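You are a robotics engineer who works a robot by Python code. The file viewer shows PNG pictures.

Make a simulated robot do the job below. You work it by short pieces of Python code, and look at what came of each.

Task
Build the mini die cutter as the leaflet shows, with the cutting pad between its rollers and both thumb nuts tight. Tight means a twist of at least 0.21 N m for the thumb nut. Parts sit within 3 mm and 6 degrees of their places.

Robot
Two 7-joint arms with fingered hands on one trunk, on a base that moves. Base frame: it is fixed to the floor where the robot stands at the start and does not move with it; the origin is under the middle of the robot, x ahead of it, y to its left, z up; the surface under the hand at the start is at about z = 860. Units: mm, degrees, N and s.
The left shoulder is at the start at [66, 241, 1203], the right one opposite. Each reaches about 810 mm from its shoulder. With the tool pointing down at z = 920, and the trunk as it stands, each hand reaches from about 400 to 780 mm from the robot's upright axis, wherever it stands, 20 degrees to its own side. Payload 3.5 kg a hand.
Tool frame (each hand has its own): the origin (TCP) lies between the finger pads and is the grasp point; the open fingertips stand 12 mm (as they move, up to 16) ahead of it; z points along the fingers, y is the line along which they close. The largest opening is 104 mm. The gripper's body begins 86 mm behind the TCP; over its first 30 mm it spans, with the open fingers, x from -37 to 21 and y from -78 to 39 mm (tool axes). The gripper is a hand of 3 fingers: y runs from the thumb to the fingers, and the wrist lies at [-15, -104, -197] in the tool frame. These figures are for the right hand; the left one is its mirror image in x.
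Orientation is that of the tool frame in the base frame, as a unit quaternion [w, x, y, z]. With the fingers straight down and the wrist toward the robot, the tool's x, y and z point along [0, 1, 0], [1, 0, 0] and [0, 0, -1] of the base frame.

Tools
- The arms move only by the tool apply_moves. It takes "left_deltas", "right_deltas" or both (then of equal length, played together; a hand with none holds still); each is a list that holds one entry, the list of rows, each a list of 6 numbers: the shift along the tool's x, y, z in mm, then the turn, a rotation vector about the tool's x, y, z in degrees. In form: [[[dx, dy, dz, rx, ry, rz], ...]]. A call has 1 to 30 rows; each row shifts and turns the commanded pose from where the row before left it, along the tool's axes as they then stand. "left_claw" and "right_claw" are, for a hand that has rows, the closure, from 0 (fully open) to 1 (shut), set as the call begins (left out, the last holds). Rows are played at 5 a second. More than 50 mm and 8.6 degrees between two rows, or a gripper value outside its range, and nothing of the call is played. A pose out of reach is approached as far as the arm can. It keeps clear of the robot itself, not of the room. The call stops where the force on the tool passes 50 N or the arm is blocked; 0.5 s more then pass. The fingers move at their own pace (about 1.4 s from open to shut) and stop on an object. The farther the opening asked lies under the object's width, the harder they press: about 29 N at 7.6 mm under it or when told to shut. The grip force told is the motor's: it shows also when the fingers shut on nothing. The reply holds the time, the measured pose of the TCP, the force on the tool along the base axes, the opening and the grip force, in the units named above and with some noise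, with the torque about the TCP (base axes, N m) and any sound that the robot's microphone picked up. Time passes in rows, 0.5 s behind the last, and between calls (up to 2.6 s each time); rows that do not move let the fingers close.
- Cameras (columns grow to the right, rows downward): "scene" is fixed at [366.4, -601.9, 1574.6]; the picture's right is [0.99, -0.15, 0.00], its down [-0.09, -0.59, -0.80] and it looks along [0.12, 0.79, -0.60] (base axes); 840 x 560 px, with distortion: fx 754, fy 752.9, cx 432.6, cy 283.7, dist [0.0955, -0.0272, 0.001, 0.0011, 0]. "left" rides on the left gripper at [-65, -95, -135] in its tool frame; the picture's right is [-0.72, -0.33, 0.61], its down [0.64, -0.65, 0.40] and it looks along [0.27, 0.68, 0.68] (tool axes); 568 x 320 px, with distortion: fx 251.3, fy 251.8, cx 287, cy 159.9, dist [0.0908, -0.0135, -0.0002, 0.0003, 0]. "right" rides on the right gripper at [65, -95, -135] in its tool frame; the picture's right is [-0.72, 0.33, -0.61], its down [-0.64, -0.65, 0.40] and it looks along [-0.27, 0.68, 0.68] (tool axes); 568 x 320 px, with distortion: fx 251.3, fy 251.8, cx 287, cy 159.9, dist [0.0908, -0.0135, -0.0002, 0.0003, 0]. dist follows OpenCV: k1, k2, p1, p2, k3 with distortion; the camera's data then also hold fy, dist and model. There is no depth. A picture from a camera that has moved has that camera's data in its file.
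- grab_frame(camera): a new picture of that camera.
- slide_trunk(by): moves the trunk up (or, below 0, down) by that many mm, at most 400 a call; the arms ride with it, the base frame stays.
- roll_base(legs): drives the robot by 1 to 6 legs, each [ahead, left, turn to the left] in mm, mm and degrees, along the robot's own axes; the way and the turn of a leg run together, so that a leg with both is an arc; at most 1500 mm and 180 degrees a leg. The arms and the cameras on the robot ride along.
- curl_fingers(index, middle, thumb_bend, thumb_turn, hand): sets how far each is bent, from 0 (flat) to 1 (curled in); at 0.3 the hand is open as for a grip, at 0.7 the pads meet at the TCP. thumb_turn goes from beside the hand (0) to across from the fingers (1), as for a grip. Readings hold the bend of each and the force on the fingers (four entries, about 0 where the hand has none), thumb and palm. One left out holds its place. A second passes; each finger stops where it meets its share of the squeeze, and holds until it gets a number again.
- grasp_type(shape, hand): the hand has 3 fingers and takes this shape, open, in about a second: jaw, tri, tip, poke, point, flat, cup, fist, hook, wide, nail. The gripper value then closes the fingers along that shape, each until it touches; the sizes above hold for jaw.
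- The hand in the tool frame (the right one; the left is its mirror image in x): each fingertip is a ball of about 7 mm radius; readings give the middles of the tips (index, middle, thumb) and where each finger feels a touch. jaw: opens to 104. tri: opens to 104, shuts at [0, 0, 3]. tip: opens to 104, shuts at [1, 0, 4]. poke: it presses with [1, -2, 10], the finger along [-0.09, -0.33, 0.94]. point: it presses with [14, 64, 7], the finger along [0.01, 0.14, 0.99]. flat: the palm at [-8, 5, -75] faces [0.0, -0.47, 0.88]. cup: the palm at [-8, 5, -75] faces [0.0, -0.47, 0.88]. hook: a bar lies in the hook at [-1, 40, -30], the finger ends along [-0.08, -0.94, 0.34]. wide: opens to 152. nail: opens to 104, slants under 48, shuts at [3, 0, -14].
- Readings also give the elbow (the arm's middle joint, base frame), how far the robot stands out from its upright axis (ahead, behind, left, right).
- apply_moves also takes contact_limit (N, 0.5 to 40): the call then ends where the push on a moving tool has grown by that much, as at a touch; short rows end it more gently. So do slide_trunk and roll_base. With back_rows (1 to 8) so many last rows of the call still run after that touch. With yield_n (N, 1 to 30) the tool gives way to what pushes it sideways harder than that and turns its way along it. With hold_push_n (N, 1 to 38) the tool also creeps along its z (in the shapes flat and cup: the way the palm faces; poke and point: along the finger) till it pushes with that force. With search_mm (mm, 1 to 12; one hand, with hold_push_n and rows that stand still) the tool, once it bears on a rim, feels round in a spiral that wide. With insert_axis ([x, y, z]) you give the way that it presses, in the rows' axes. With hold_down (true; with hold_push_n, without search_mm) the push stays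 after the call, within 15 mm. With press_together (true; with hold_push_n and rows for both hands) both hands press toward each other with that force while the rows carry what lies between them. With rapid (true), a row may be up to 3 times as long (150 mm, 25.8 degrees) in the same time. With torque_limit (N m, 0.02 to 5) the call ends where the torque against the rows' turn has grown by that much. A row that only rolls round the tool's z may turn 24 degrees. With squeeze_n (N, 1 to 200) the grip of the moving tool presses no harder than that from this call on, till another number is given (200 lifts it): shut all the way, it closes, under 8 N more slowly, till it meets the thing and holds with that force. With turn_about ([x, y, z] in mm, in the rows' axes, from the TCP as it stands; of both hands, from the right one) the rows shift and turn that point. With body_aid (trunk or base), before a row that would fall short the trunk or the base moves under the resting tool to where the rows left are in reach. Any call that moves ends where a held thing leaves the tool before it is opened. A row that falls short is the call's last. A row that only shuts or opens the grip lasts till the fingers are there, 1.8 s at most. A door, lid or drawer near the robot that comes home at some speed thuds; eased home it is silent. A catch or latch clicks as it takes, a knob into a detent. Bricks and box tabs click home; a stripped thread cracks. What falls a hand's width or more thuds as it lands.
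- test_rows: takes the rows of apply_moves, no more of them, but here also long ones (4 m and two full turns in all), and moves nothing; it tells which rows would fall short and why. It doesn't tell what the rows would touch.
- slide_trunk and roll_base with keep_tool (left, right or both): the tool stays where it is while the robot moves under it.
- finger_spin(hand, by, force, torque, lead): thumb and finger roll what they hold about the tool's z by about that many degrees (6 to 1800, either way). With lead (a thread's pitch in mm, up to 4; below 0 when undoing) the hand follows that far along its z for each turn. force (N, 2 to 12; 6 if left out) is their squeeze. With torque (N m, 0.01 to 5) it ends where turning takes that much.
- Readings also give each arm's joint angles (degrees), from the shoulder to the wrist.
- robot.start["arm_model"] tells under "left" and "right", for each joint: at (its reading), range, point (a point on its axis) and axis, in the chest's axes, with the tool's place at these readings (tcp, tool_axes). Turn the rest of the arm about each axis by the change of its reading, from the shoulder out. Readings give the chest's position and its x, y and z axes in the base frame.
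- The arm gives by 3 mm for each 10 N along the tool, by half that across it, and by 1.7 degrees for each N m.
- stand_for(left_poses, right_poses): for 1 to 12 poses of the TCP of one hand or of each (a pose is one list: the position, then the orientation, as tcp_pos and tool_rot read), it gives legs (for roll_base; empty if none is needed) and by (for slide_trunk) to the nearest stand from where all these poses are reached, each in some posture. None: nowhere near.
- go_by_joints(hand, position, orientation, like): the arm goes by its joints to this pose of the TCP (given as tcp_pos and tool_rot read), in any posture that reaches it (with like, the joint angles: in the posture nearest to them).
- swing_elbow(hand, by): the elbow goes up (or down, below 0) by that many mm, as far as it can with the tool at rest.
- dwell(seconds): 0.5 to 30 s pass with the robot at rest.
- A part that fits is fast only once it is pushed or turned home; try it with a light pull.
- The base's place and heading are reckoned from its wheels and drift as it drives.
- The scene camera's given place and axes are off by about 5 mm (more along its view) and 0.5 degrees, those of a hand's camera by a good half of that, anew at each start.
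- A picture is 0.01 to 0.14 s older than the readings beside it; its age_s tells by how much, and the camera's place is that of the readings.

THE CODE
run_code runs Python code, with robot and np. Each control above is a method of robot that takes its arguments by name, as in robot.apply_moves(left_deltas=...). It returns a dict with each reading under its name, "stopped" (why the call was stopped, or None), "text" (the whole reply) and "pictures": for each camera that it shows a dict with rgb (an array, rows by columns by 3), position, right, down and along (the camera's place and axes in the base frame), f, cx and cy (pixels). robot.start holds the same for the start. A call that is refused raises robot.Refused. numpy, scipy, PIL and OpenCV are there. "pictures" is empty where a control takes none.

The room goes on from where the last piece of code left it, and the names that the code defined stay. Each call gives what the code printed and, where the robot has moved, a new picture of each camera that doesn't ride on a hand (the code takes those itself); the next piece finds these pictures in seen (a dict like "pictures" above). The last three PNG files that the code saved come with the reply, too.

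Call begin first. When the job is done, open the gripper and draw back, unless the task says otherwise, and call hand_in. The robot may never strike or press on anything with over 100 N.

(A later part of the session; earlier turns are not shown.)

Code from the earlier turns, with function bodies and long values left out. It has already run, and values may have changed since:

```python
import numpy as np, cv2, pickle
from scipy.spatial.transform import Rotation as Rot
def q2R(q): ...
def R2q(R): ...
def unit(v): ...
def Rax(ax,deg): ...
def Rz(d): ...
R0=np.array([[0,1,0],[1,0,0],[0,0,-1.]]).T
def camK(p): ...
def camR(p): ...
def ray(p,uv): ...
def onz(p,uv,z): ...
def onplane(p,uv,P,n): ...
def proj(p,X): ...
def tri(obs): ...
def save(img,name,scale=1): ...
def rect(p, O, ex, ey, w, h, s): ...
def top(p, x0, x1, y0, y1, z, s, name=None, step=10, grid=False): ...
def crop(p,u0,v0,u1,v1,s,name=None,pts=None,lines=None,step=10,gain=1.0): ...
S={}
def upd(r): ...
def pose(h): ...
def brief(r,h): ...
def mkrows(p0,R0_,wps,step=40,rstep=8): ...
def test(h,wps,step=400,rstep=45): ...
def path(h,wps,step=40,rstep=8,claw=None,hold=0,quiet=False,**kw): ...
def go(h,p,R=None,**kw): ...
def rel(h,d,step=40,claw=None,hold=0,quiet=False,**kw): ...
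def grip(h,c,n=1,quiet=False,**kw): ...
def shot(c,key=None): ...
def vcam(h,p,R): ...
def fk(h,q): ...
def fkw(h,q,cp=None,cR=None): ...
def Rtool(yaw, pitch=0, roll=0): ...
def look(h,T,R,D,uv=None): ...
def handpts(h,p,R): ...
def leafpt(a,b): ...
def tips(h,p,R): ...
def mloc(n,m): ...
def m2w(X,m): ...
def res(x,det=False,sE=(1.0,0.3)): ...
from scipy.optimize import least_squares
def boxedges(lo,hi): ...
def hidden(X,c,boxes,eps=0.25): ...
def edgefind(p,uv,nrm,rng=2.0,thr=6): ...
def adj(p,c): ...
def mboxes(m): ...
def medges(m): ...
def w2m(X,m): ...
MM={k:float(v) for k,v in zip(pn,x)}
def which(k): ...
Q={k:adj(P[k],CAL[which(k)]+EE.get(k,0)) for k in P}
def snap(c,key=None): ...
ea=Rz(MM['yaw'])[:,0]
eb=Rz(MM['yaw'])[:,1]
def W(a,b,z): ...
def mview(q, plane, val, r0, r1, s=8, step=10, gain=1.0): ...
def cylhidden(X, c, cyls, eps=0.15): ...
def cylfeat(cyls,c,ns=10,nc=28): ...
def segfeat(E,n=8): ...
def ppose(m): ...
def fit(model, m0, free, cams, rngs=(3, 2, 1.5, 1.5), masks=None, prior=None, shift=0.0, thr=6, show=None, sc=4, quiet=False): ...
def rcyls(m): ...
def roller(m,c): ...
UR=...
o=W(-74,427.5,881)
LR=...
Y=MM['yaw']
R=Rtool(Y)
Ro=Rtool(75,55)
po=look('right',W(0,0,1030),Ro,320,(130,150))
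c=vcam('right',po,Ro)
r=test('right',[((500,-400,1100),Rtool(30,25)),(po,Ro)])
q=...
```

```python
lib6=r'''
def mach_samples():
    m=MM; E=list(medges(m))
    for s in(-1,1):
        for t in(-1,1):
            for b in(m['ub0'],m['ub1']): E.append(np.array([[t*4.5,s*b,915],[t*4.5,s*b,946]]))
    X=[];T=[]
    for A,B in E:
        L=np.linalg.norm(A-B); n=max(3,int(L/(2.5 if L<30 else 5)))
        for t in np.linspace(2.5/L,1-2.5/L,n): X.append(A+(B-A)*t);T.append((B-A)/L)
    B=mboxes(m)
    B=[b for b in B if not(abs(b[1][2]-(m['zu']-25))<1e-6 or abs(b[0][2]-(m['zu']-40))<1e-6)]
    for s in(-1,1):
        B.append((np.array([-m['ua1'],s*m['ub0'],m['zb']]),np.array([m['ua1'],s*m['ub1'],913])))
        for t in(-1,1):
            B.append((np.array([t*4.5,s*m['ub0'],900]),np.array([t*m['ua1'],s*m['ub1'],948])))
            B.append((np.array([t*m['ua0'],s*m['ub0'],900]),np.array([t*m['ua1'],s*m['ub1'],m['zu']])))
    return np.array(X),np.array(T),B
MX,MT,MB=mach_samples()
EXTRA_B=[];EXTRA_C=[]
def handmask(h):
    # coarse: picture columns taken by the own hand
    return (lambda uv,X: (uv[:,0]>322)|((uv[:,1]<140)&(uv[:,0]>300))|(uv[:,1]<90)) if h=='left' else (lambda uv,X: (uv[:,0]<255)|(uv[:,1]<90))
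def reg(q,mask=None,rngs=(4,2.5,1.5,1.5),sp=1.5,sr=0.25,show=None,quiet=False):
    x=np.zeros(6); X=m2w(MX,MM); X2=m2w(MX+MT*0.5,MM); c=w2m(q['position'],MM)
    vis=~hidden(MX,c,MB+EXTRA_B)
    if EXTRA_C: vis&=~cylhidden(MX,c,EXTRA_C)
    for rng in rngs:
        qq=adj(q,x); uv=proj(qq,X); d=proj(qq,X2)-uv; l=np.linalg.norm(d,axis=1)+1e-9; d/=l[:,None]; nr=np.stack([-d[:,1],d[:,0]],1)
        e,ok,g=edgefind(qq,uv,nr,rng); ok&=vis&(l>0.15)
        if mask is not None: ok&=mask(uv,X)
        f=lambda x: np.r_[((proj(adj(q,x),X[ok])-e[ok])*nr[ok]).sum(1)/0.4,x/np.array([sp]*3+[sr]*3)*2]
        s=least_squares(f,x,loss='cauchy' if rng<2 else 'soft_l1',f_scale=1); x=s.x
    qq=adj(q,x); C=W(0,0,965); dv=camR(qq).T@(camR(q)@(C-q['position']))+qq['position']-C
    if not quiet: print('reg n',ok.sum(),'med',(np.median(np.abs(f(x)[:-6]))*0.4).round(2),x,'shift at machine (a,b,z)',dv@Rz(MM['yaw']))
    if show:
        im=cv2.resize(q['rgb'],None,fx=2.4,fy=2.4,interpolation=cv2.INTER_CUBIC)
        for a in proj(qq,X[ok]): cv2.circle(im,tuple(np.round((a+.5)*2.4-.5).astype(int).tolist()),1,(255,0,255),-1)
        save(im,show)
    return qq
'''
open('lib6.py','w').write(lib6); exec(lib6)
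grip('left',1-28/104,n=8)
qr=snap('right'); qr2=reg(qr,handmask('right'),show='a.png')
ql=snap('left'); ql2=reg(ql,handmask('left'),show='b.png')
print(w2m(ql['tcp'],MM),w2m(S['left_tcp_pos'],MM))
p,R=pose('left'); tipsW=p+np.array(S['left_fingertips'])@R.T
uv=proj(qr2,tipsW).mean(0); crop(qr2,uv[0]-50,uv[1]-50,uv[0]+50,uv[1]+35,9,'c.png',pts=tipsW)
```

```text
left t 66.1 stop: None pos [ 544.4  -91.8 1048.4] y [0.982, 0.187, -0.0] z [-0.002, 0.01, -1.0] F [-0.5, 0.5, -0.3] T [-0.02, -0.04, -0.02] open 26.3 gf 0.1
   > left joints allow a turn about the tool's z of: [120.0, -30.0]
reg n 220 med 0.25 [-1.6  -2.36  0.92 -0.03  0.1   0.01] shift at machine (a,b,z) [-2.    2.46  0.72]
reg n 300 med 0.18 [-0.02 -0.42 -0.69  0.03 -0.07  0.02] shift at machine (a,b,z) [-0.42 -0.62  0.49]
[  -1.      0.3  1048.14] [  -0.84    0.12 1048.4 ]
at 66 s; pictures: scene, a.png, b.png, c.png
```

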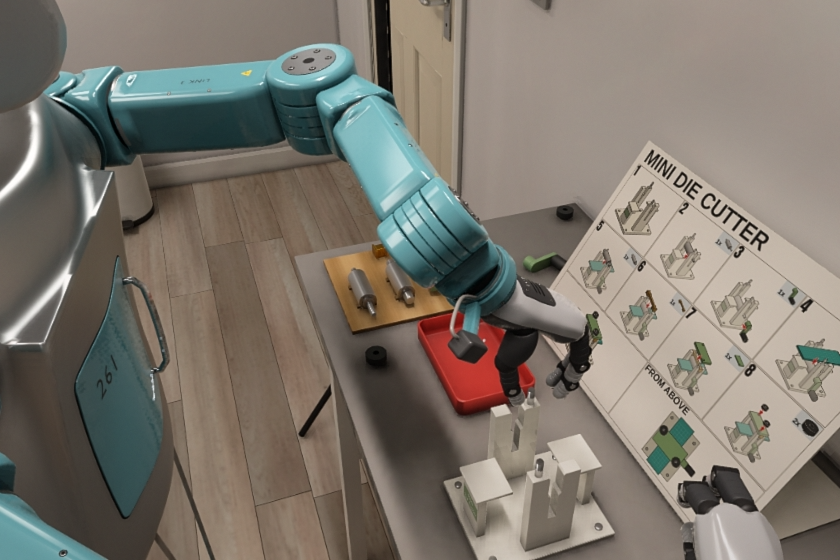

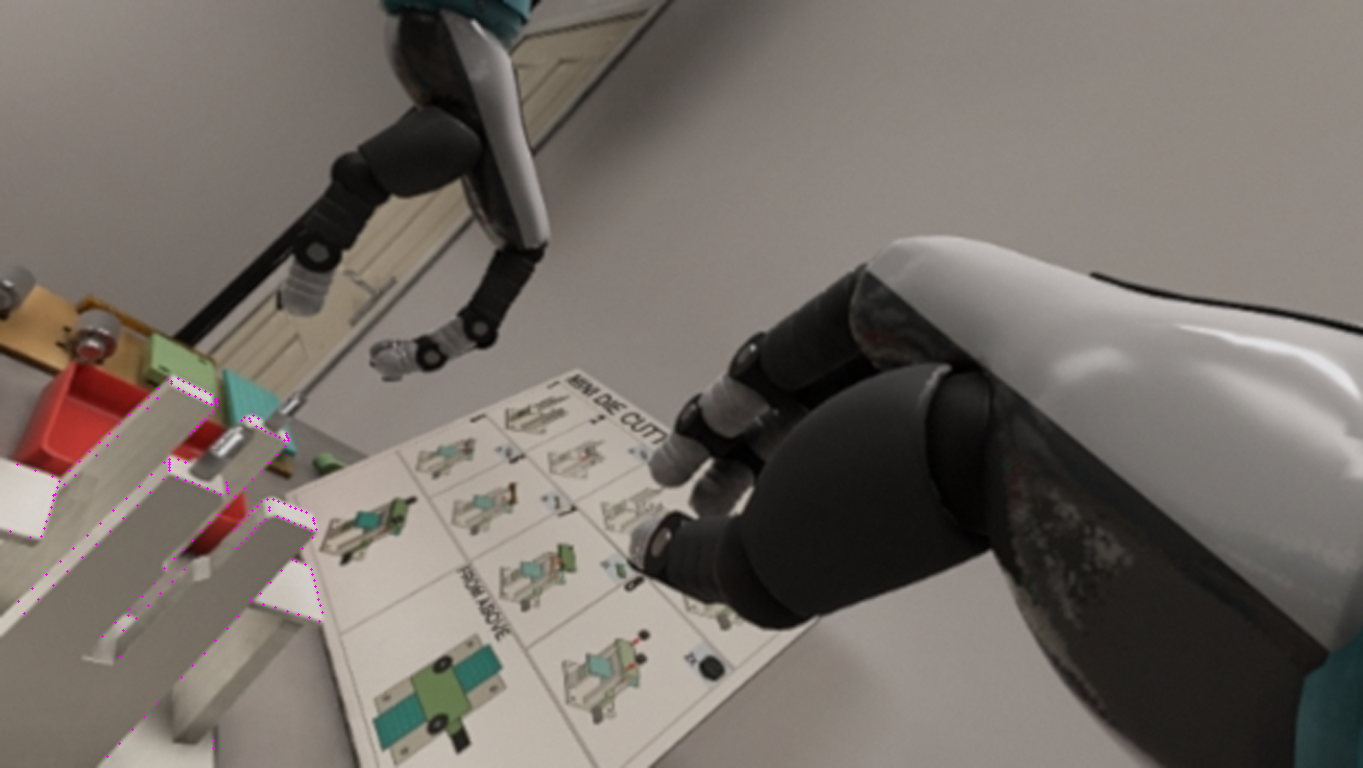

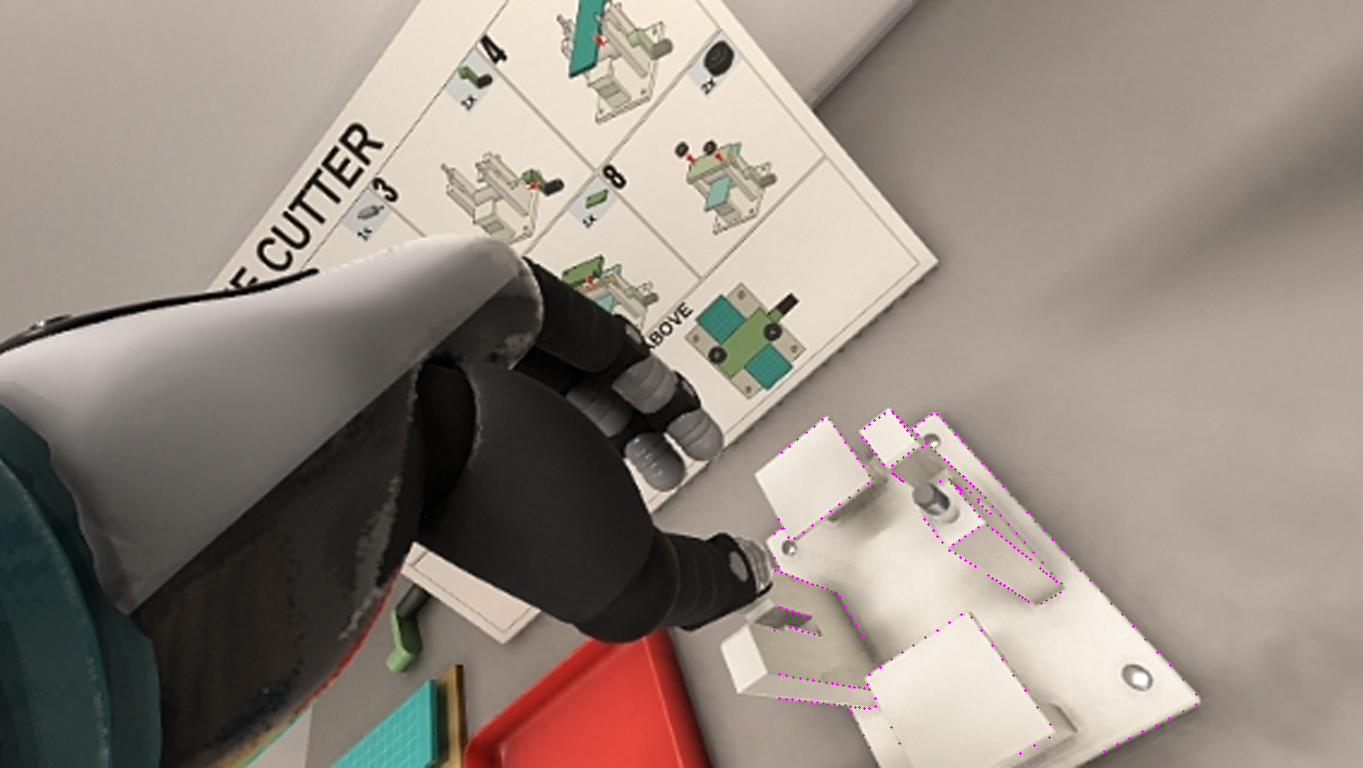

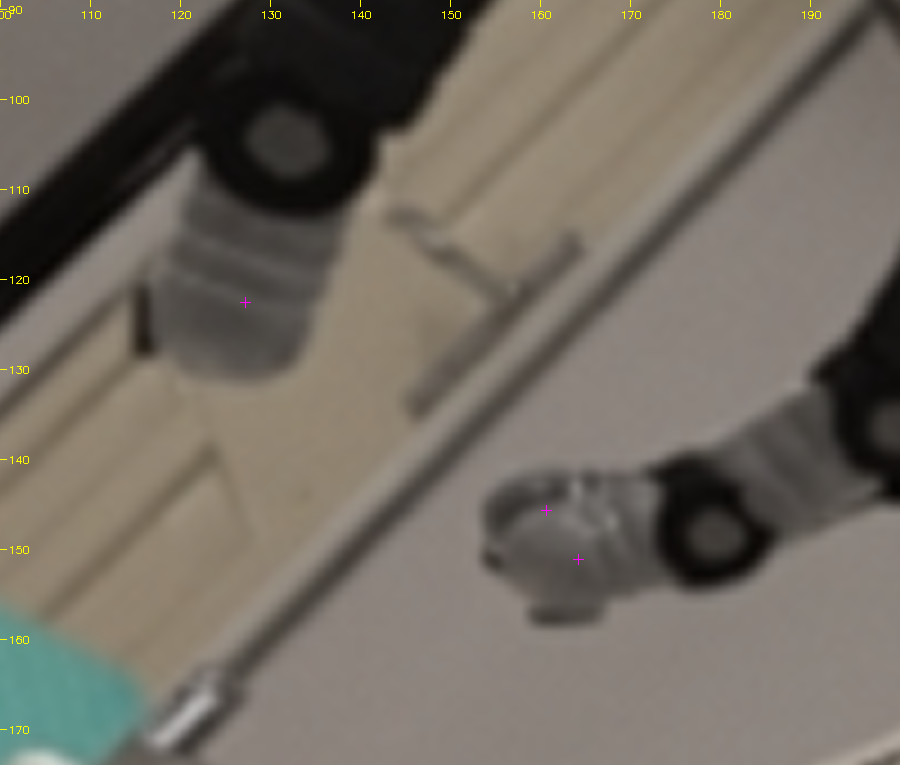

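```python
lib7=r'''
def rerr(R0_,R1): return np.degrees(Rot.from_matrix(R1@R0_.T).as_rotvec())
def nudge(h,d,w=(0,0,0),hold=2,quiet=True,step=40,**kw):
    # d: world shift ; w: world rotation vector (deg) about the TCP
    p,R=pose(h); return path(h,[(p+np.array(d,float),Rot.from_rotvec(np.radians(np.array(w,float))).as_matrix()@R)],hold=hold,quiet=quiet,step=step,**kw)
def fine(h,p,R,n=3,tol=0.35,rtol=0.2,cam=True):
    for i in range(n+1):
        upd(robot.dwell(seconds=0.5))
        if cam: q=snap(h); pc,Rc=q['tcp'],q['R']
        else: pc,Rc=pose(h)
        d=np.array(p)-pc; w=rerr(Rc,R)
        if (np.linalg.norm(d)<tol and np.linalg.norm(w)<rtol) or i==n: break
        nudge(h,d,w)
    print('fine',i,'left over',d,w)
def hs(h): print('  tips',S[h+'_fingertips'],'ff',S[h+'_finger forces'],'open',S[h+'_opening'],'gf',S[h+'_grasp_force'],'F',S[h+'_ft_force'],'T',S[h+'_ft_torque'],'q',S[h+'_joint angles'])
def cl(w): return float(np.clip(1-w/104,0,1))
'''
open('lib7.py','w').write(lib7); exec(lib7)
R=Rtool(Y)
pg=np.array([LR['x'],LR['y'],890.])-1.5*eb
path('left',[(W(0,30,1070),R),((500,150,1070),R),(pg+[0,0,120],R),(pg+[0,0,40],R)],claw=cl(40),hold=1)
fine('left',pg+[0,0,40],R); hs('left')
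q=snap('left','g1')
t=fit(roller,LR,['x','y','yaw'],[q],masks=[handmask('left')],show='a.png'); save(q['rgb'],'b.png',2)
```

```text
left t 69.2 stop: None pos [ 401.2  294.  1015.4] y [0.981, 0.194, 0.0] z [0.0, 0.0, -1.0] F [-0.7, -0.3, -0.4] T [-0.02, 0.02, -0.01] open 37.4 gf 0.0
   > left hand out of reach, approached as far as the arm can: row 13 (row 13: joint 4 at its end (1 is at the shoulder); short by 21.0 mm and 0.0 degrees)
   > left joints allow a turn about the tool's z of: [240.0, -90.0]
fine 3 left over [ 1.31 -1.27  1.03] [0.12 0.38 0.25]
  tips [[-5.8, 27.6, 3.7], [11.0, 26.7, 3.9], [0.1, -27.6, 3.1]] ff [0.0, 0.0, 0.1, 0.0, 0.0, 0.0] open 37.6 gf 0.0 F [-0.3, 0.5, -0.3] T [-0.03, 0.0, 0.0] q [88.4, 82.3, -101.4, 142.5, 35.1, -70.6, 83.2]
  cam 0 134 med 0.24 []
{'x': (390.43, 0.11), 'y': (314.06, 0.05), 'yaw': (11.02, 0.16)}
at 74 s; pictures: scene, a.png, b.png
```

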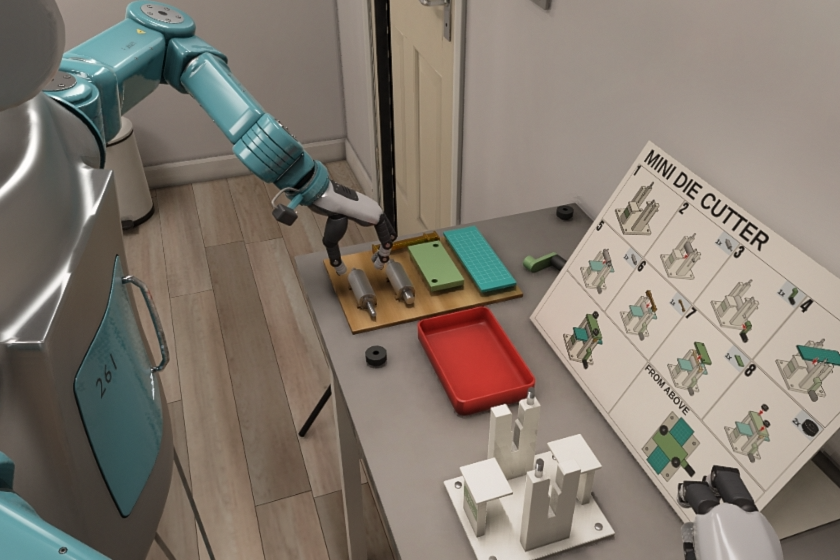

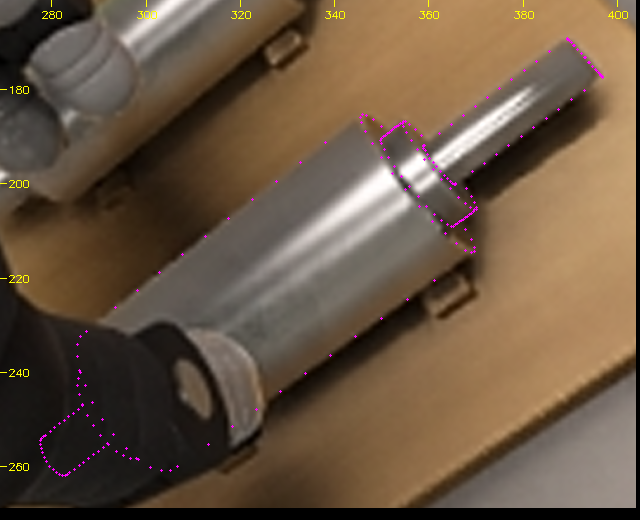

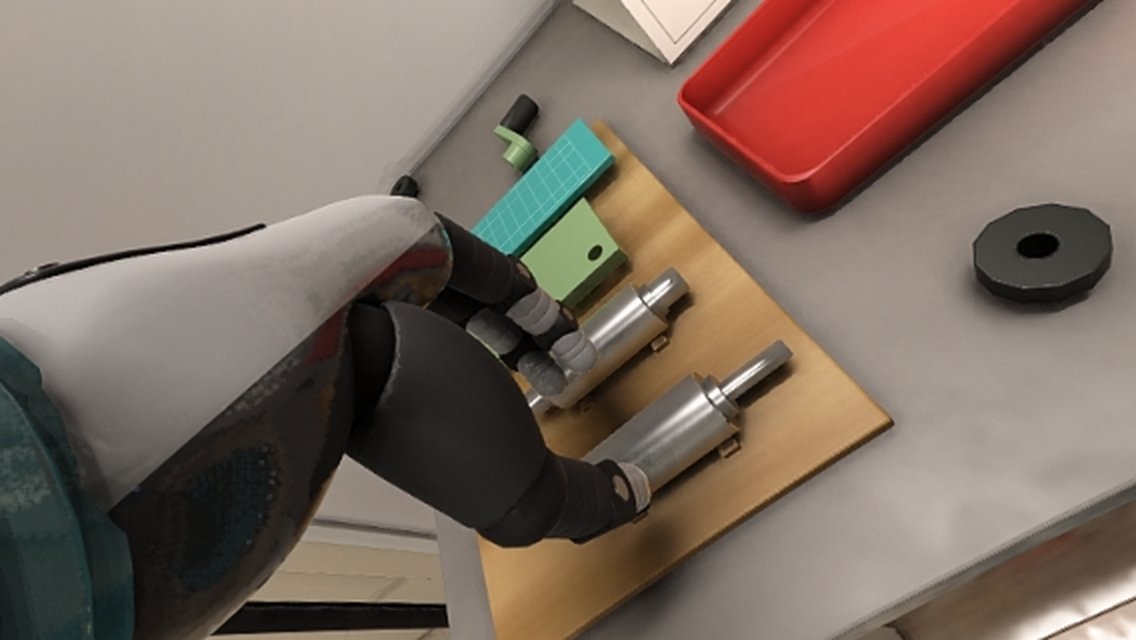

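```python
LR.update(x=t['x'],y=t['y'])
def st(h):
    upd(robot.dwell(seconds=0.5)); q=snap(h); return q['tcp'],pose(h)[0],q['R']
c0,r0,R_=st('left')
for d in [(0,0,0),(0,0,0),(1,0,0),(1,0,0),(0,1,0),(0,1,0),(0,-1,0),(0,-1,0),(0,0,1),(0,0,-1),(-1,0,0),(-1,0,0)]:
    nudge('left',d); c1,r1,R1=st('left'); print(d,'cam',c1-c0,'read',r1-r0,'rot',rerr(R_,R1),S['left_joint angles'],S['chest position']); c0,r0,R_=c1,r1,R1
```

```text
(0, 0, 0) cam [0. 0. 0.] read [0. 0. 0.] rot [0. 0. 0.] [88.4, 82.3, -101.4, 142.5, 35.1, -70.6, 83.2] [45.5, 0.3, 1205.8]
(0, 0, 0) cam [0. 0. 0.] read [0. 0. 0.] rot [0. 0. 0.] [88.4, 82.3, -101.4, 142.5, 35.1, -70.6, 83.2] [45.5, 0.3, 1205.8]
(1, 0, 0) cam [ 2.32 -1.67 -0.95] read [ 1.1  0.7 -0.8] rot [-0.    0.11 -0.12] [88.2, 82.0, -101.4, 142.3, 35.0, -70.5, 83.3] [45.5, 0.3, 1205.8]
(1, 0, 0) cam [ 1.5   1.54 -1.01] read [ 1.6 -0.5 -0.3] rot [ 0.03 -0.03  0.05] [88.3, 81.9, -101.4, 142.1, 35.1, -70.5, 83.3] [45.5, 0.3, 1205.8]
(0, 1, 0) cam [-0.92 -0.5   1.33] read [-0.2  0.7 -0.7] rot [-0.04  0.01 -0.07] [88.2, 82.1, -101.3, 141.9, 35.2, -70.3, 83.0] [45.5, 0.3, 1205.8]
(0, 1, 0) cam [-0.42  2.15  0.  ] read [-0.9  1.9 -0.5] rot [ 0.07 -0.07  0.06] [88.2, 82.5, -101.3, 142.0, 35.1, -70.1, 82.8] [45.5, 0.3, 1205.8]
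(0, -1, 0) cam [-0.21 -1.59 -0.68] read [ 0.  -1.7  0.4] rot [-0.1   0.03  0.03] [88.1, 82.3, -101.3, 142.1, 35.1, -70.3, 83.0] [45.5, 0.3, 1205.8]
(0, -1, 0) cam [ 2.42 -0.89 -0.4 ] read [ 1.1 -2.2  0.6] rot [-0.05  0.02 -0.06] [88.1, 81.9, -101.3, 142.0, 35.1, -70.5, 83.2] [45.5, 0.3, 1205.8]
(0, 0, 1) cam [-2.13  0.31  1.17] read [-0.4  1.7  0.2] rot [ 0.04 -0.08  0.08] [88.3, 82.0, -101.1, 142.2, 35.4, -70.6, 83.1] [45.5, 0.3, 1205.8]
(0, 0, -1) cam [0.55 0.68 0.28] read [-0.4 -0.8  0. ] rot [ 0.13  0.07 -0.08] [88.1, 81.9, -101.2, 142.0, 35.1, -70.5, 83.2] [45.5, 0.3, 1205.8]
(-1, 0, 0) cam [-2.67 -1.74 -0.97] read [-1.1  0.1 -1. ] rot [-0.1  -0.05  0.07] [88.0, 82.1, -101.2, 142.2, 35.0, -70.5, 83.2] [45.5, 0.3, 1205.8]
(-1, 0, 0) cam [1.51 1.36 0.79] read [-0.8 -0.5  0.6] rot [-0.01  0.   -0.01] [87.9, 82.3, -101.2, 142.4, 34.9, -70.5, 83.3] [45.5, 0.3, 1205.8]
at 89 s; pictures: scene
```

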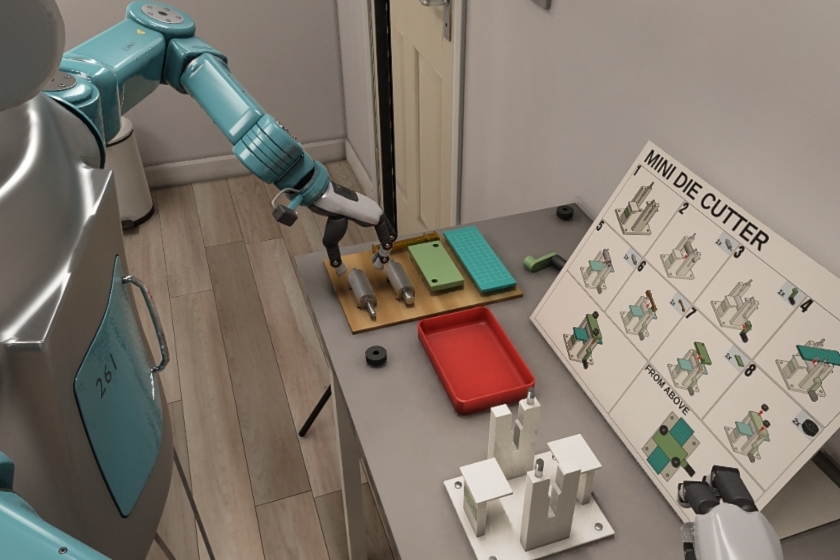

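```python
Rref=camR(snap('left'))
def relpos():
    q=snap('left'); t=fit(roller,LR,['x','y','z'],[q],masks=[handmask('left')],quiet=True,prior=dict(z=3))
    v=camR(q)@(np.array([t['x'],t['y'],t['z']])-q['position']); return -Rref.T@v
c0=relpos()
for d in [(0,0,0),(1,0,0),(1,0,0),(0,1,0),(0,1,0),(0,-1,0),(0,-1,0),(0,0.4,0),(0,0.4,0),(0,-0.8,0),(-1,0,0),(-1,0,0)]:
    nudge('left',d); c1=relpos(); print(d,c1-c0); c0=c1
```

```text
(0, 0, 0) [ 0.11 -0.01 -0.19]
(1, 0, 0) [ 0.85 -0.2   1.38]
(1, 0, 0) [ 1.21 -0.13 -0.3 ]
(0, 1, 0) [ 0.19  1.3  -0.89]
(0, 1, 0) [ 0.21  1.09 -0.19]
(0, -1, 0) [-0.16 -0.93 -0.13]
(0, -1, 0) [-0.15 -1.03  0.08]
(0, 0.4, 0) [-0.13  0.88  0.18]
(0, 0.4, 0) [ 0.2   0.05 -0.35]
(0, -0.8, 0) [ 0.09 -0.93 -0.12]
(-1, 0, 0) [-1.63  0.04  0.54]
(-1, 0, 0) [ 0.08  0.05 -0.24]
at 97 s; pictures: scene
```

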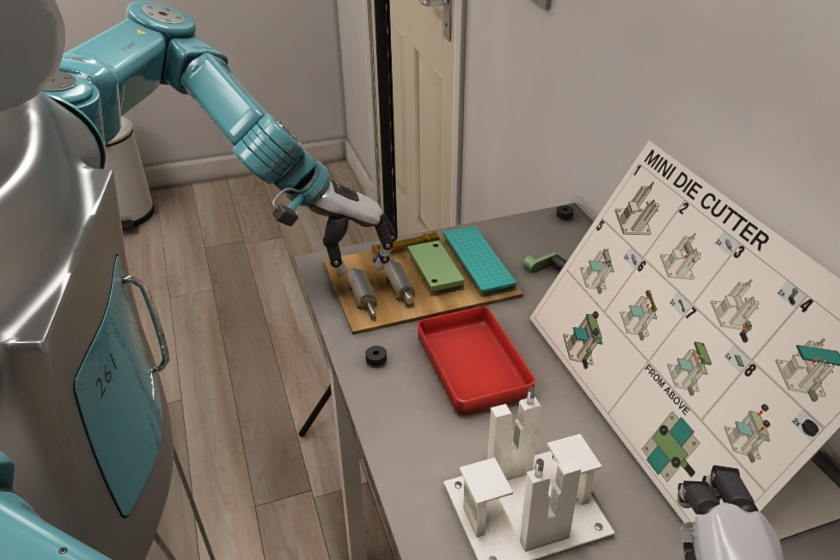

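```python
q=snap('left'); t=fit(roller,LR,['x','y','z','yaw'],[q],masks=[handmask('left')],prior=dict(z=1))
d=np.array([t['x'],t['y'],t['z']+9])-1.5*eb-q['tcp']; w=rerr(q['R'],Rtool(Y)); print(d,w)
nudge('left',[d[0],d[1],0],w)
r=nudge('left',[0,0,d[2]],step=5,contact_limit=4,quiet=False); hs('left')
q=snap('left'); t=fit(roller,LR,['x','y','z','yaw'],[q],masks=[handmask('left')],prior=dict(z=1),show='a.png')
print('roller in tool',q['R'].T@(ppose(t)[0]-q['tcp']))
save(q['rgb'],'b.png',2)
```

```text
cam 0 140 med 0.25 []
{'x': (390.9, 0.25), 'y': (313.4, 0.09), 'z': (881.88, 0.48), 'yaw': (10.86, 0.16)}
[ -0.14  -1.16 -37.  ] [0.07 0.33 0.39]
left t 99.9 stop: None pos [390.3 311.1 891.3] y [0.981, 0.196, -0.004] z [-0.004, -0.002, -1.0] F [0.4, -0.3, 0.6] T [-0.03, 0.01, -0.01] open 37.6 gf 0.0
   > left joints allow a turn about the tool's z of: [240.0, -90.0]
  tips [[-5.8, 27.6, 3.7], [11.0, 26.7, 3.9], [0.1, -27.6, 3.1]] ff [0.1, 0.0, 0.1, 0.0, 0.1, 0.0] open 37.6 gf 0.0 F [0.4, -0.3, 0.6] T [-0.03, 0.01, -0.01] q [86.0, 79.0, -107.7, 139.3, 27.4, -68.2, 88.7]
  cam 0 125 med 0.27 []
{'x': (390.05, 0.29), 'y': (313.05, 0.1), 'z': (881.58, 0.39), 'yaw': (11.34, 0.24)}
roller in tool [2.5  0.95 9.74]
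at 100 s; pictures: scene, a.png, b.png
```

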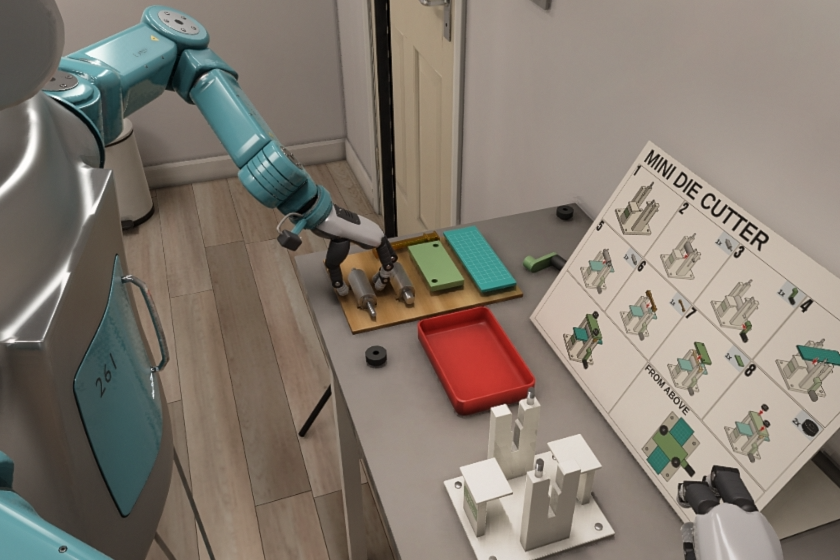

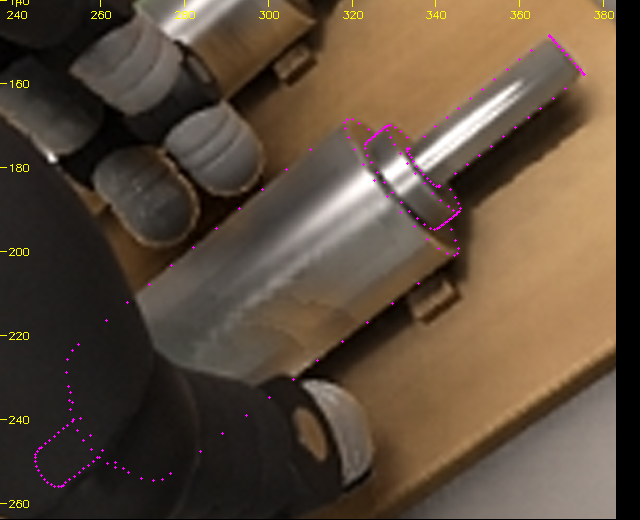

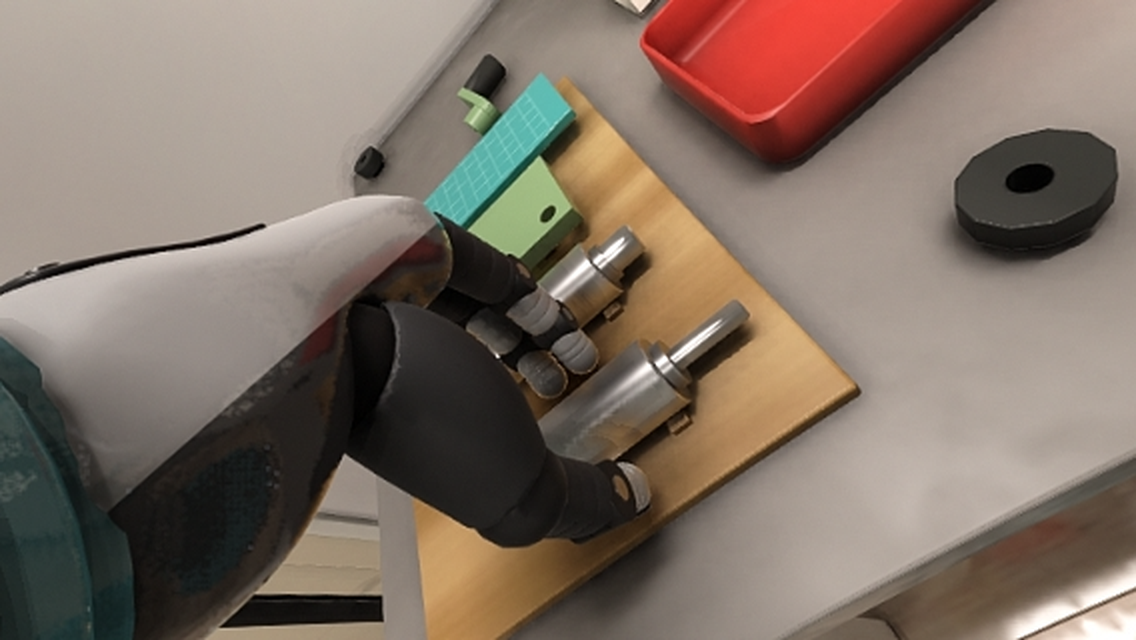

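```python
nudge('left',0.8*ea+[0,0,-1.0])
grip('left',1.0,n=1,squeeze_n=20); upd(robot.dwell(seconds=1)); hs('left')
print([k for k in S if 'touch' in k],[S[k] for k in S if 'touch' in k])
nudge('left',[0,0,6],step=2,hold=5,quiet=False); hs('left')
def inhand(model,m,h='left',free=('x','y','z','yaw','rx'),show=None,mask=None,prior=None,**kw):
    q=snap(h); t=fit(model,m,list(free),[q],masks=[mask or handmask(h)],prior=prior or dict(x=3,y=3,z=3,yaw=2,rx=2,ry=2),show=show,**kw)
    o,R=ppose(t); rel_=(q['R'].T@(o-q['tcp']),q['R'].T@R); print('in tool',rel_[0],np.degrees(Rot.from_matrix(R0@rel_[1]).as_rotvec())); return t,rel_,q
m=dict(LR); m['z']+=6; m['rx']=0
t,HR,q=inhand(roller,m,show='a.png',rngs=(5,3,2,1.5))
```

```text
left t 101.8 stop: None pos [391.5 310.3 891.7] y [0.981, 0.196, -0.002] z [-0.001, -0.002, -1.0] F [0.7, 0.5, 1.6] T [-0.01, -0.02, -0.01] open 21.0 gf 20.0
   > left joints allow a turn about the tool's z of: [240.0, -90.0]
  tips [[-6.1, 16.4, 4.8], [10.7, 18.5, 4.4], [-0.3, -17.7, 3.0]] ff [12.4, 5.1, 0.0, 0.0, 18.0, 0.0] open 19.6 gf 19.5 F [-0.1, -0.1, 0.9] T [0.03, 0.01, 0.03] q [86.0, 78.8, -107.6, 139.1, 27.4, -68.2, 88.7]
['left_touch'] [[[-6.0, 13.6, 6.0], [10.0, 13.1, 4.8], [-0.1, -13.0, 4.2]]]
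left t 104.4 stop: None pos [391.  311.5 899.4] y [0.981, 0.196, 0.0] z [0.0, 0.0, -1.0] F [-0.4, 0.0, 7.4] T [-0.01, 0.02, -0.02] open 19.1 gf 5.3
   > left joints allow a turn about the tool's z of: [240.0, -90.0]
  tips [[-6.6, 12.3, 4.0], [11.2, 17.4, 3.4], [0.3, -11.2, 0.7]] ff [2.2, 0.1, 0.0, 0.0, 5.0, 0.0] open 19.1 gf 5.3 F [-0.4, 0.0, 7.4] T [-0.01, 0.02, -0.02] q [86.9, 79.6, -106.8, 139.8, 29.0, -68.6, 87.5]
  cam 0 117 med 0.29 []
{'x': (384.68, 0.41), 'y': (313.34, 0.19), 'z': (891.58, 0.69), 'yaw': (15.29, 0.34), 'rx': (7.81, 0.45)}
in tool [ 2.8  -6.64  8.48] [7.87 0.3  4.08]
at 104 s; pictures: scene, a.png
```

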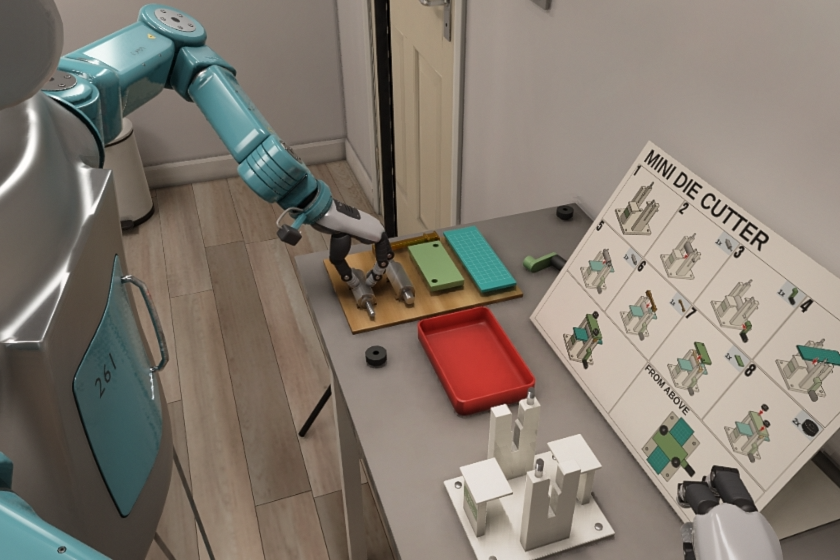

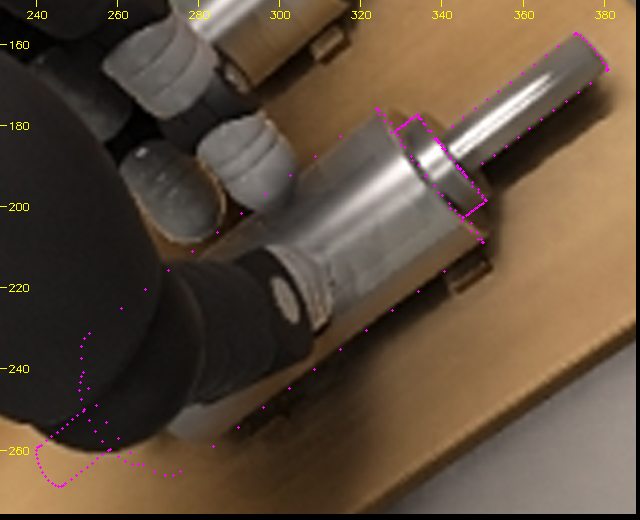

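```python
grip('left',cl(42),n=1); upd(robot.dwell(seconds=1)); hs('left')
q=snap('left'); t=fit(roller,LR,['x','y','z','yaw'],[q],masks=[handmask('left')],prior=dict(z=1),rngs=(4,3,2,1.5),show='a.png')
print('roller in tool',q['R'].T@(ppose(t)[0]-q['tcp']))
d=np.array([t['x'],t['y'],t['z']+2.0])-1.5*eb-q['tcp']; print(d)
```

```text
left t 106.8 stop: None pos [392.  311.6 899.4] y [0.981, 0.194, -0.004] z [-0.004, -0.002, -1.0] F [-0.3, 0.2, 1.1] T [-0.02, -0.02, -0.01] open 41.6 gf 0.1
   > left joints allow a turn about the tool's z of: [240.0, -90.0]
  tips [[-5.3, 28.9, 4.3], [10.6, 28.4, 4.2], [0.1, -28.6, 2.8]] ff [0.1, 0.0, 0.0, 0.1, 0.0, 0.1] open 41.8 gf 0.0 F [-0.4, 0.2, 0.1] T [0.03, -0.02, -0.01] q [87.0, 79.6, -106.5, 139.9, 29.5, -68.8, 87.3]
  cam 0 127 med 0.23 []
{'x': (389.34, 0.26), 'y': (313.09, 0.1), 'z': (881.86, 0.4), 'yaw': (11.08, 0.22)}
roller in tool [ 3.09 -1.22 19.11]
[ -1.56   1.28 -17.11]
at 108 s; pictures: scene, a.png
```

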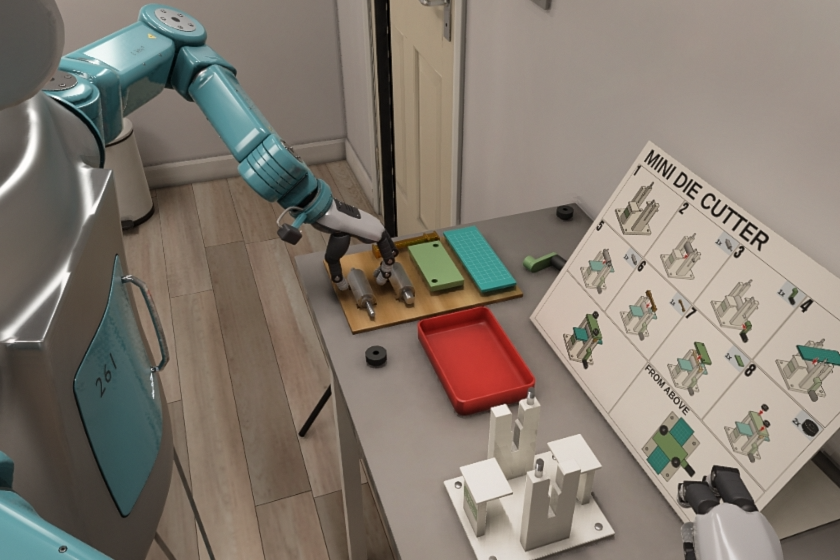

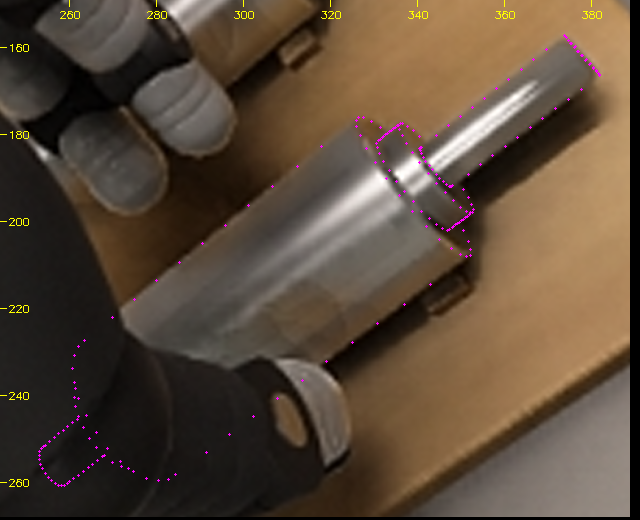

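```python
grip('left',cl(37),n=1,quiet=True)
nudge('left',[d[0]+0.4,d[1]-0.5,0])
nudge('left',[0,0,-16.6],step=3,contact_limit=4,quiet=False); hs('left')
grip('left',1.0,n=1,squeeze_n=20); upd(robot.dwell(seconds=1)); hs('left'); print(S['left_touch'])
nudge('left',[0,0,6],step=2,hold=5,quiet=False); hs('left'); print(S['left_touch'])
m=dict(LR); m['z']+=6; m['rx']=0
t,HR,q=inhand(roller,m,show='a.png',rngs=(5,3,2,1.5))
```

```text
left t 111.4 stop: stopped in row 8 (left hand): the force on the tool changed by as much as was asked; the commanded pose now lies on the row's line, as far along as the tool got pos [390.4 313.1 880.2] y [0.981, 0.194, -0.002] z [-0.001, -0.002, -1.0] F [-0.5, -0.7, 0.6] T [-0.01, -0.03, 0.01] open 38.6 gf 0.2
   > left joints allow a turn about the tool's z of: [40.0, -90.0]
   > stopped in row 8 (left hand): the force on the tool changed by as much as was asked; the commanded pose now lies on the row's line, as far along as the tool got
  tips [[-6.2, 25.3, 3.0], [10.7, 25.7, 4.4], [0.5, -27.3, 3.6]] ff [0.5, 0.2, 0.0, 0.1, 0.2, 0.0] open 38.6 gf 0.2 F [-0.5, -0.7, 0.6] T [-0.01, -0.03, 0.01] q [83.7, 78.4, -107.8, 138.1, 25.0, -67.0, 89.7]
left t 112.2 stop: None pos [390.9 313.4 880.5] y [0.981, 0.194, -0.002] z [-0.001, -0.002, -1.0] F [1.4, -0.4, 0.7] T [0.01, 0.0, 0.01] open 25.6 gf 1.3
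   > left joints allow a turn about the tool's z of: [40.0, -90.0]
  tips [[-4.8, 17.0, 3.7], [10.4, 18.1, 3.8], [0.1, -17.5, 3.2]] ff [11.2, 7.7, 0.0, 0.1, 18.7, 0.0] open 21.5 gf 19.5 F [1.1, -0.8, 0.1] T [0.0, 0.03, -0.06] q [83.7, 78.4, -107.8, 138.0, 25.1, -67.0, 89.6]
[[-6.1, 13.2, 1.4], [10.7, 12.9, 4.0], [-1.5, -14.0, 2.0]]
left t 114.8 stop: None pos [390.2 311.7 886. ] y [0.981, 0.196, 0.0] z [0.0, 0.0, -1.0] F [-0.4, 0.0, -3.8] T [-0.01, 0.01, 0.02] open 21.2 gf 20.0
   > left joints allow a turn about the tool's z of: [240.0, -90.0]
  tips [[-4.8, 17.0, 3.7], [10.7, 17.1, 4.0], [0.1, -17.5, 3.2]] ff [10.9, 6.6, 0.0, 0.0, 17.0, 0.1] open 21.2 gf 20.0 F [-0.4, 0.0, -3.8] T [-0.01, 0.01, 0.02] q [84.3, 78.9, -107.2, 138.6, 26.1, -67.4, 89.0]
[[-4.8, 13.1, 1.5], [10.8, 13.3, 3.6], [0.1, -12.8, 0.7]]
  cam 0 68 med 0.4 []
{'x': (390.95, 0.5), 'y': (314.41, 0.18), 'z': (892.55, 0.77), 'yaw': (9.03, 0.49), 'rx': (6.88, 0.69)}
in tool [ 2.04  1.04 -7.22] [ 6.84 -0.33 -2.29]
at 115 s; pictures: scene, a.png
```

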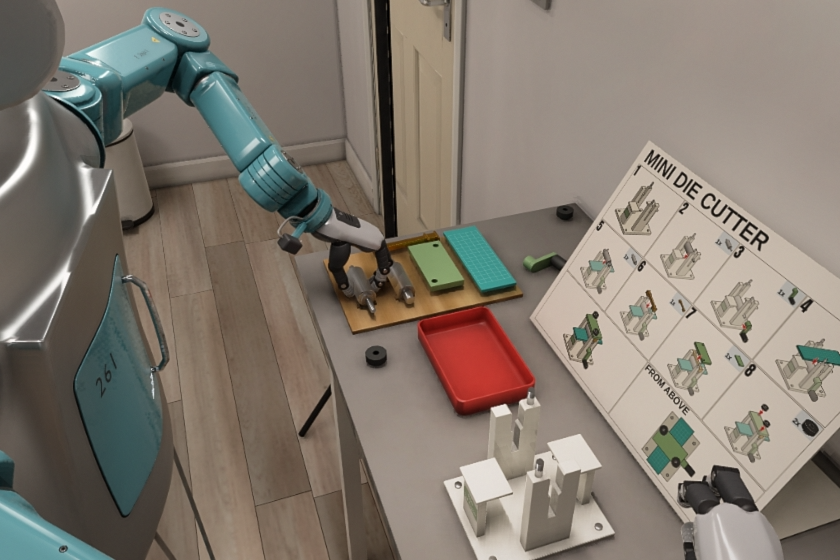

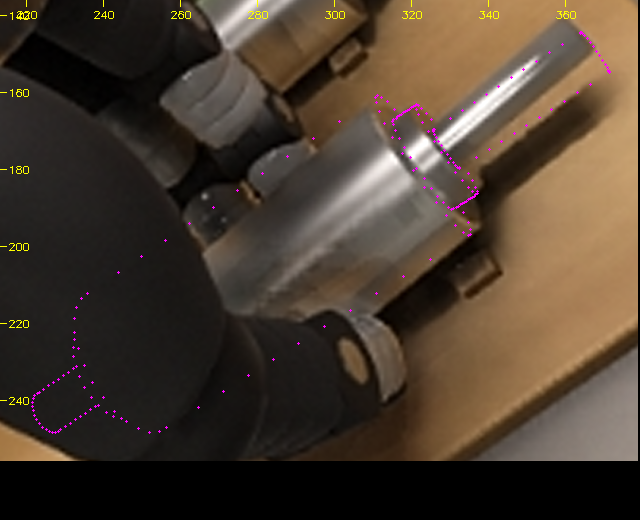

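```python
nudge('left',[0,0,40],step=8,hold=3,quiet=False); hs('left'); print(S['left_touch'])
def score(model,m,q,mask=None):
    o,R=ppose(m); X,T,vis=model(m,R.T@(q['position']-o)); X=X@R.T+o;T=T@R.T
    uv=proj(q,X); d=proj(q,X+T*0.5)-uv; l=np.linalg.norm(d,axis=1)+1e-9; d/=l[:,None]; nr=np.stack([-d[:,1],d[:,0]],1)
    e,ok,g=edgefind(q,uv,nr,1.5); use=vis&(l>0.1)
    if mask is not None: use&=mask(uv,X)
    return float((ok*np.exp(-0.5*(np.linalg.norm(e-uv,axis=1)/0.6)**2))[use].mean())
def multifit(model,m,free,qs,masks,sd,n=12,prior=None,show=None,seed=0,rngs=(4,2.5,1.5),**kw):
    rs=np.random.RandomState(seed); best=(-1,None)
    for i in range(n):
        mm=dict(m)
        if i:
            for k in free: mm[k]+=rs.randn()*sd.get(k,0)
        t=fit(model,mm,free,qs,masks=masks,prior=prior,quiet=True,rngs=rngs,**kw); sc=np.mean([score(model,t,q,mk) for q,mk in zip(qs,masks)])
        if sc>best[0]: best=(sc,t)
    print('score',round(best[0],2)); return fit(model,best[1],free,qs,masks=masks,prior=prior,show=show,rngs=(1.5,1.5),**kw)
def intool(t,q):
    o,R=ppose(t); r=(q['R'].T@(o-q['tcp']),q['R'].T@R); print('in tool',r[0],'rot',np.degrees(Rot.from_matrix(R0@r[1]).as_rotvec())); return r
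q=snap('left'); m=dict(LR,rx=0); m['x'],m['y'],m['z']=q['tcp']+q['R']@[2,0,0]
hm=lambda uv,X:(uv[:,0]>318)|((uv[:,0]>300)&(uv[:,1]<205))
t=multifit(roller,m,['x','y','z','yaw','rx'],[q],[hm],dict(x=1.5,y=1,z=1.5,yaw=4,rx=2),prior=dict(x=2,y=2,z=2,yaw=5,rx=3),show='a.png'); HR=intool(t,q)
```

```text
left t 116.5 stop: None pos [389.2 313.2 925.3] y [0.981, 0.196, 0.0] z [0.0, 0.0, -1.0] F [0.2, 0.2, -3.5] T [-0.01, 0.01, 0.05] open 20.7 gf 19.9
   > left joints allow a turn about the tool's z of: [240.0, -90.0]
  tips [[-4.8, 17.0, 3.7], [11.4, 18.0, 4.0], [0.1, -17.5, 3.2]] ff [11.3, 7.1, 0.0, 0.1, 17.7, 0.1] open 20.7 gf 19.9 F [0.2, 0.2, -3.5] T [-0.01, 0.01, 0.05] q [88.7, 81.8, -102.6, 142.2, 34.8, -70.9, 84.0]
[[-5.1, 13.3, 2.1], [11.0, 13.5, 2.6], [-0.1, -13.0, 1.4]]
score 0.62
  cam 0 124 med 0.24 []
{'x': (388.03, 0.36), 'y': (315.16, 0.11), 'z': (928.11, 0.5), 'yaw': (11.89, 0.32), 'rx': (-0.77, 0.38)}
in tool [ 2.26 -0.03 -2.6 ] rot [-0.68 -0.17  0.6 ]
at 117 s; pictures: scene, a.png
```

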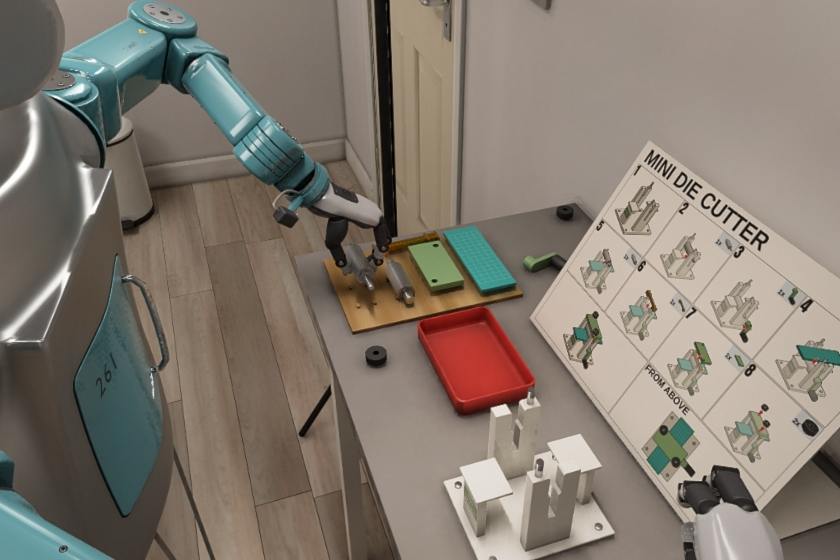

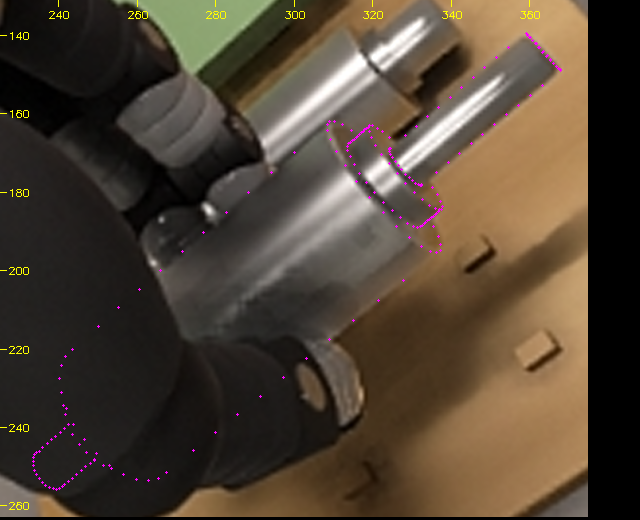

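```python
R=Rtool(Y)
path('left',[((420,315,960),R),((480,280,1020),R),((520,120,1050),R),(W(0,-2,1045),R),(W(0,-2,1020),R)],step=25,hold=3); hs('left')
def held(m,rel_,q):
    o=q['tcp']+q['R']@rel_[0]; Rr=q['R']@rel_[1]; e=Rot.from_matrix(Rr).as_euler('ZXY',degrees=True)
    return dict(m,x=o[0],y=o[1],z=o[2],yaw=e[0],rx=e[1],ry=e[2])
def inM(t): 
    o=w2m([t['x'],t['y'],t['z']],MM); print('in frame: a %.2f b %.2f z %.2f yaw %.2f rx %.2f ry %.2f'%(o[0],o[1],o[2],t['yaw']-Y,t.get('rx',0),t.get('ry',0))); return o
ql=snap('left'); m=held(LR,HR,ql); m['ry']=0; o=inM(m)
EXTRA_C=[(c[0]+o[1],c[1]+o[1],c[2]+1,o[0],o[2]) for c in rcyls(m)]
ql2=reg(ql,handmask('left'),show='b.png'); qr2=reg(snap('right'),handmask('right'),show='c.png')
t=multifit(roller,m,['x','y','z','yaw','rx'],[ql2,qr2],[hm,None],dict(x=1,y=1,z=1,yaw=1,rx=1),n=6,prior=dict(x=2,y=2,z=2,yaw=3,rx=3),show='a.png'); inM(t)
```

```text
left t 121.8 stop: None pos [ 547.3  -95.5 1019.7] y [0.981, 0.196, 0.0] z [0.0, 0.0, -1.0] F [0.2, -0.3, -2.7] T [-0.02, 0.0, -0.02] open 20.7 gf 20.6
   > left joints allow a turn about the tool's z of: [110.0, -30.0]
  tips [[-4.8, 17.0, 3.7], [11.4, 18.0, 4.0], [0.6, -18.2, 2.0]] ff [10.3, 6.9, 0.1, 0.0, 16.2, 0.0] open 20.7 gf 20.6 F [0.2, -0.3, -2.7] T [-0.02, 0.0, -0.02] q [101.4, -8.6, -92.5, 70.1, 58.0, -88.7, 90.8]
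in frame: a 1.95 b -0.41 z 1023.20 yaw 0.73 rx -0.65 ry 0.00
reg n 250 med 0.2 [ 1.23 -0.11 -0.92  0.06 -0.02  0.08] shift at machine (a,b,z) [-1.17 -1.21 -0.18]
reg n 214 med 0.25 [-1.62 -2.57  0.92 -0.02  0.11  0.04] shift at machine (a,b,z) [-2.13  2.49  0.73]
score 0.62
  cam 0 132 med 0.3 []
  cam 1 146 med 0.43 []
{'x': (547.66, 0.12), 'y': (-92.59, 0.05), 'z': (1021.51, 0.1), 'yaw': (9.88, 0.16), 'rx': (-1.94, 0.14)}
in frame: a 2.21 b -1.29 z 1021.51 yaw -1.23 rx -1.94 ry 0.00
at 122 s; pictures: scene, b.png, c.png, a.png
```

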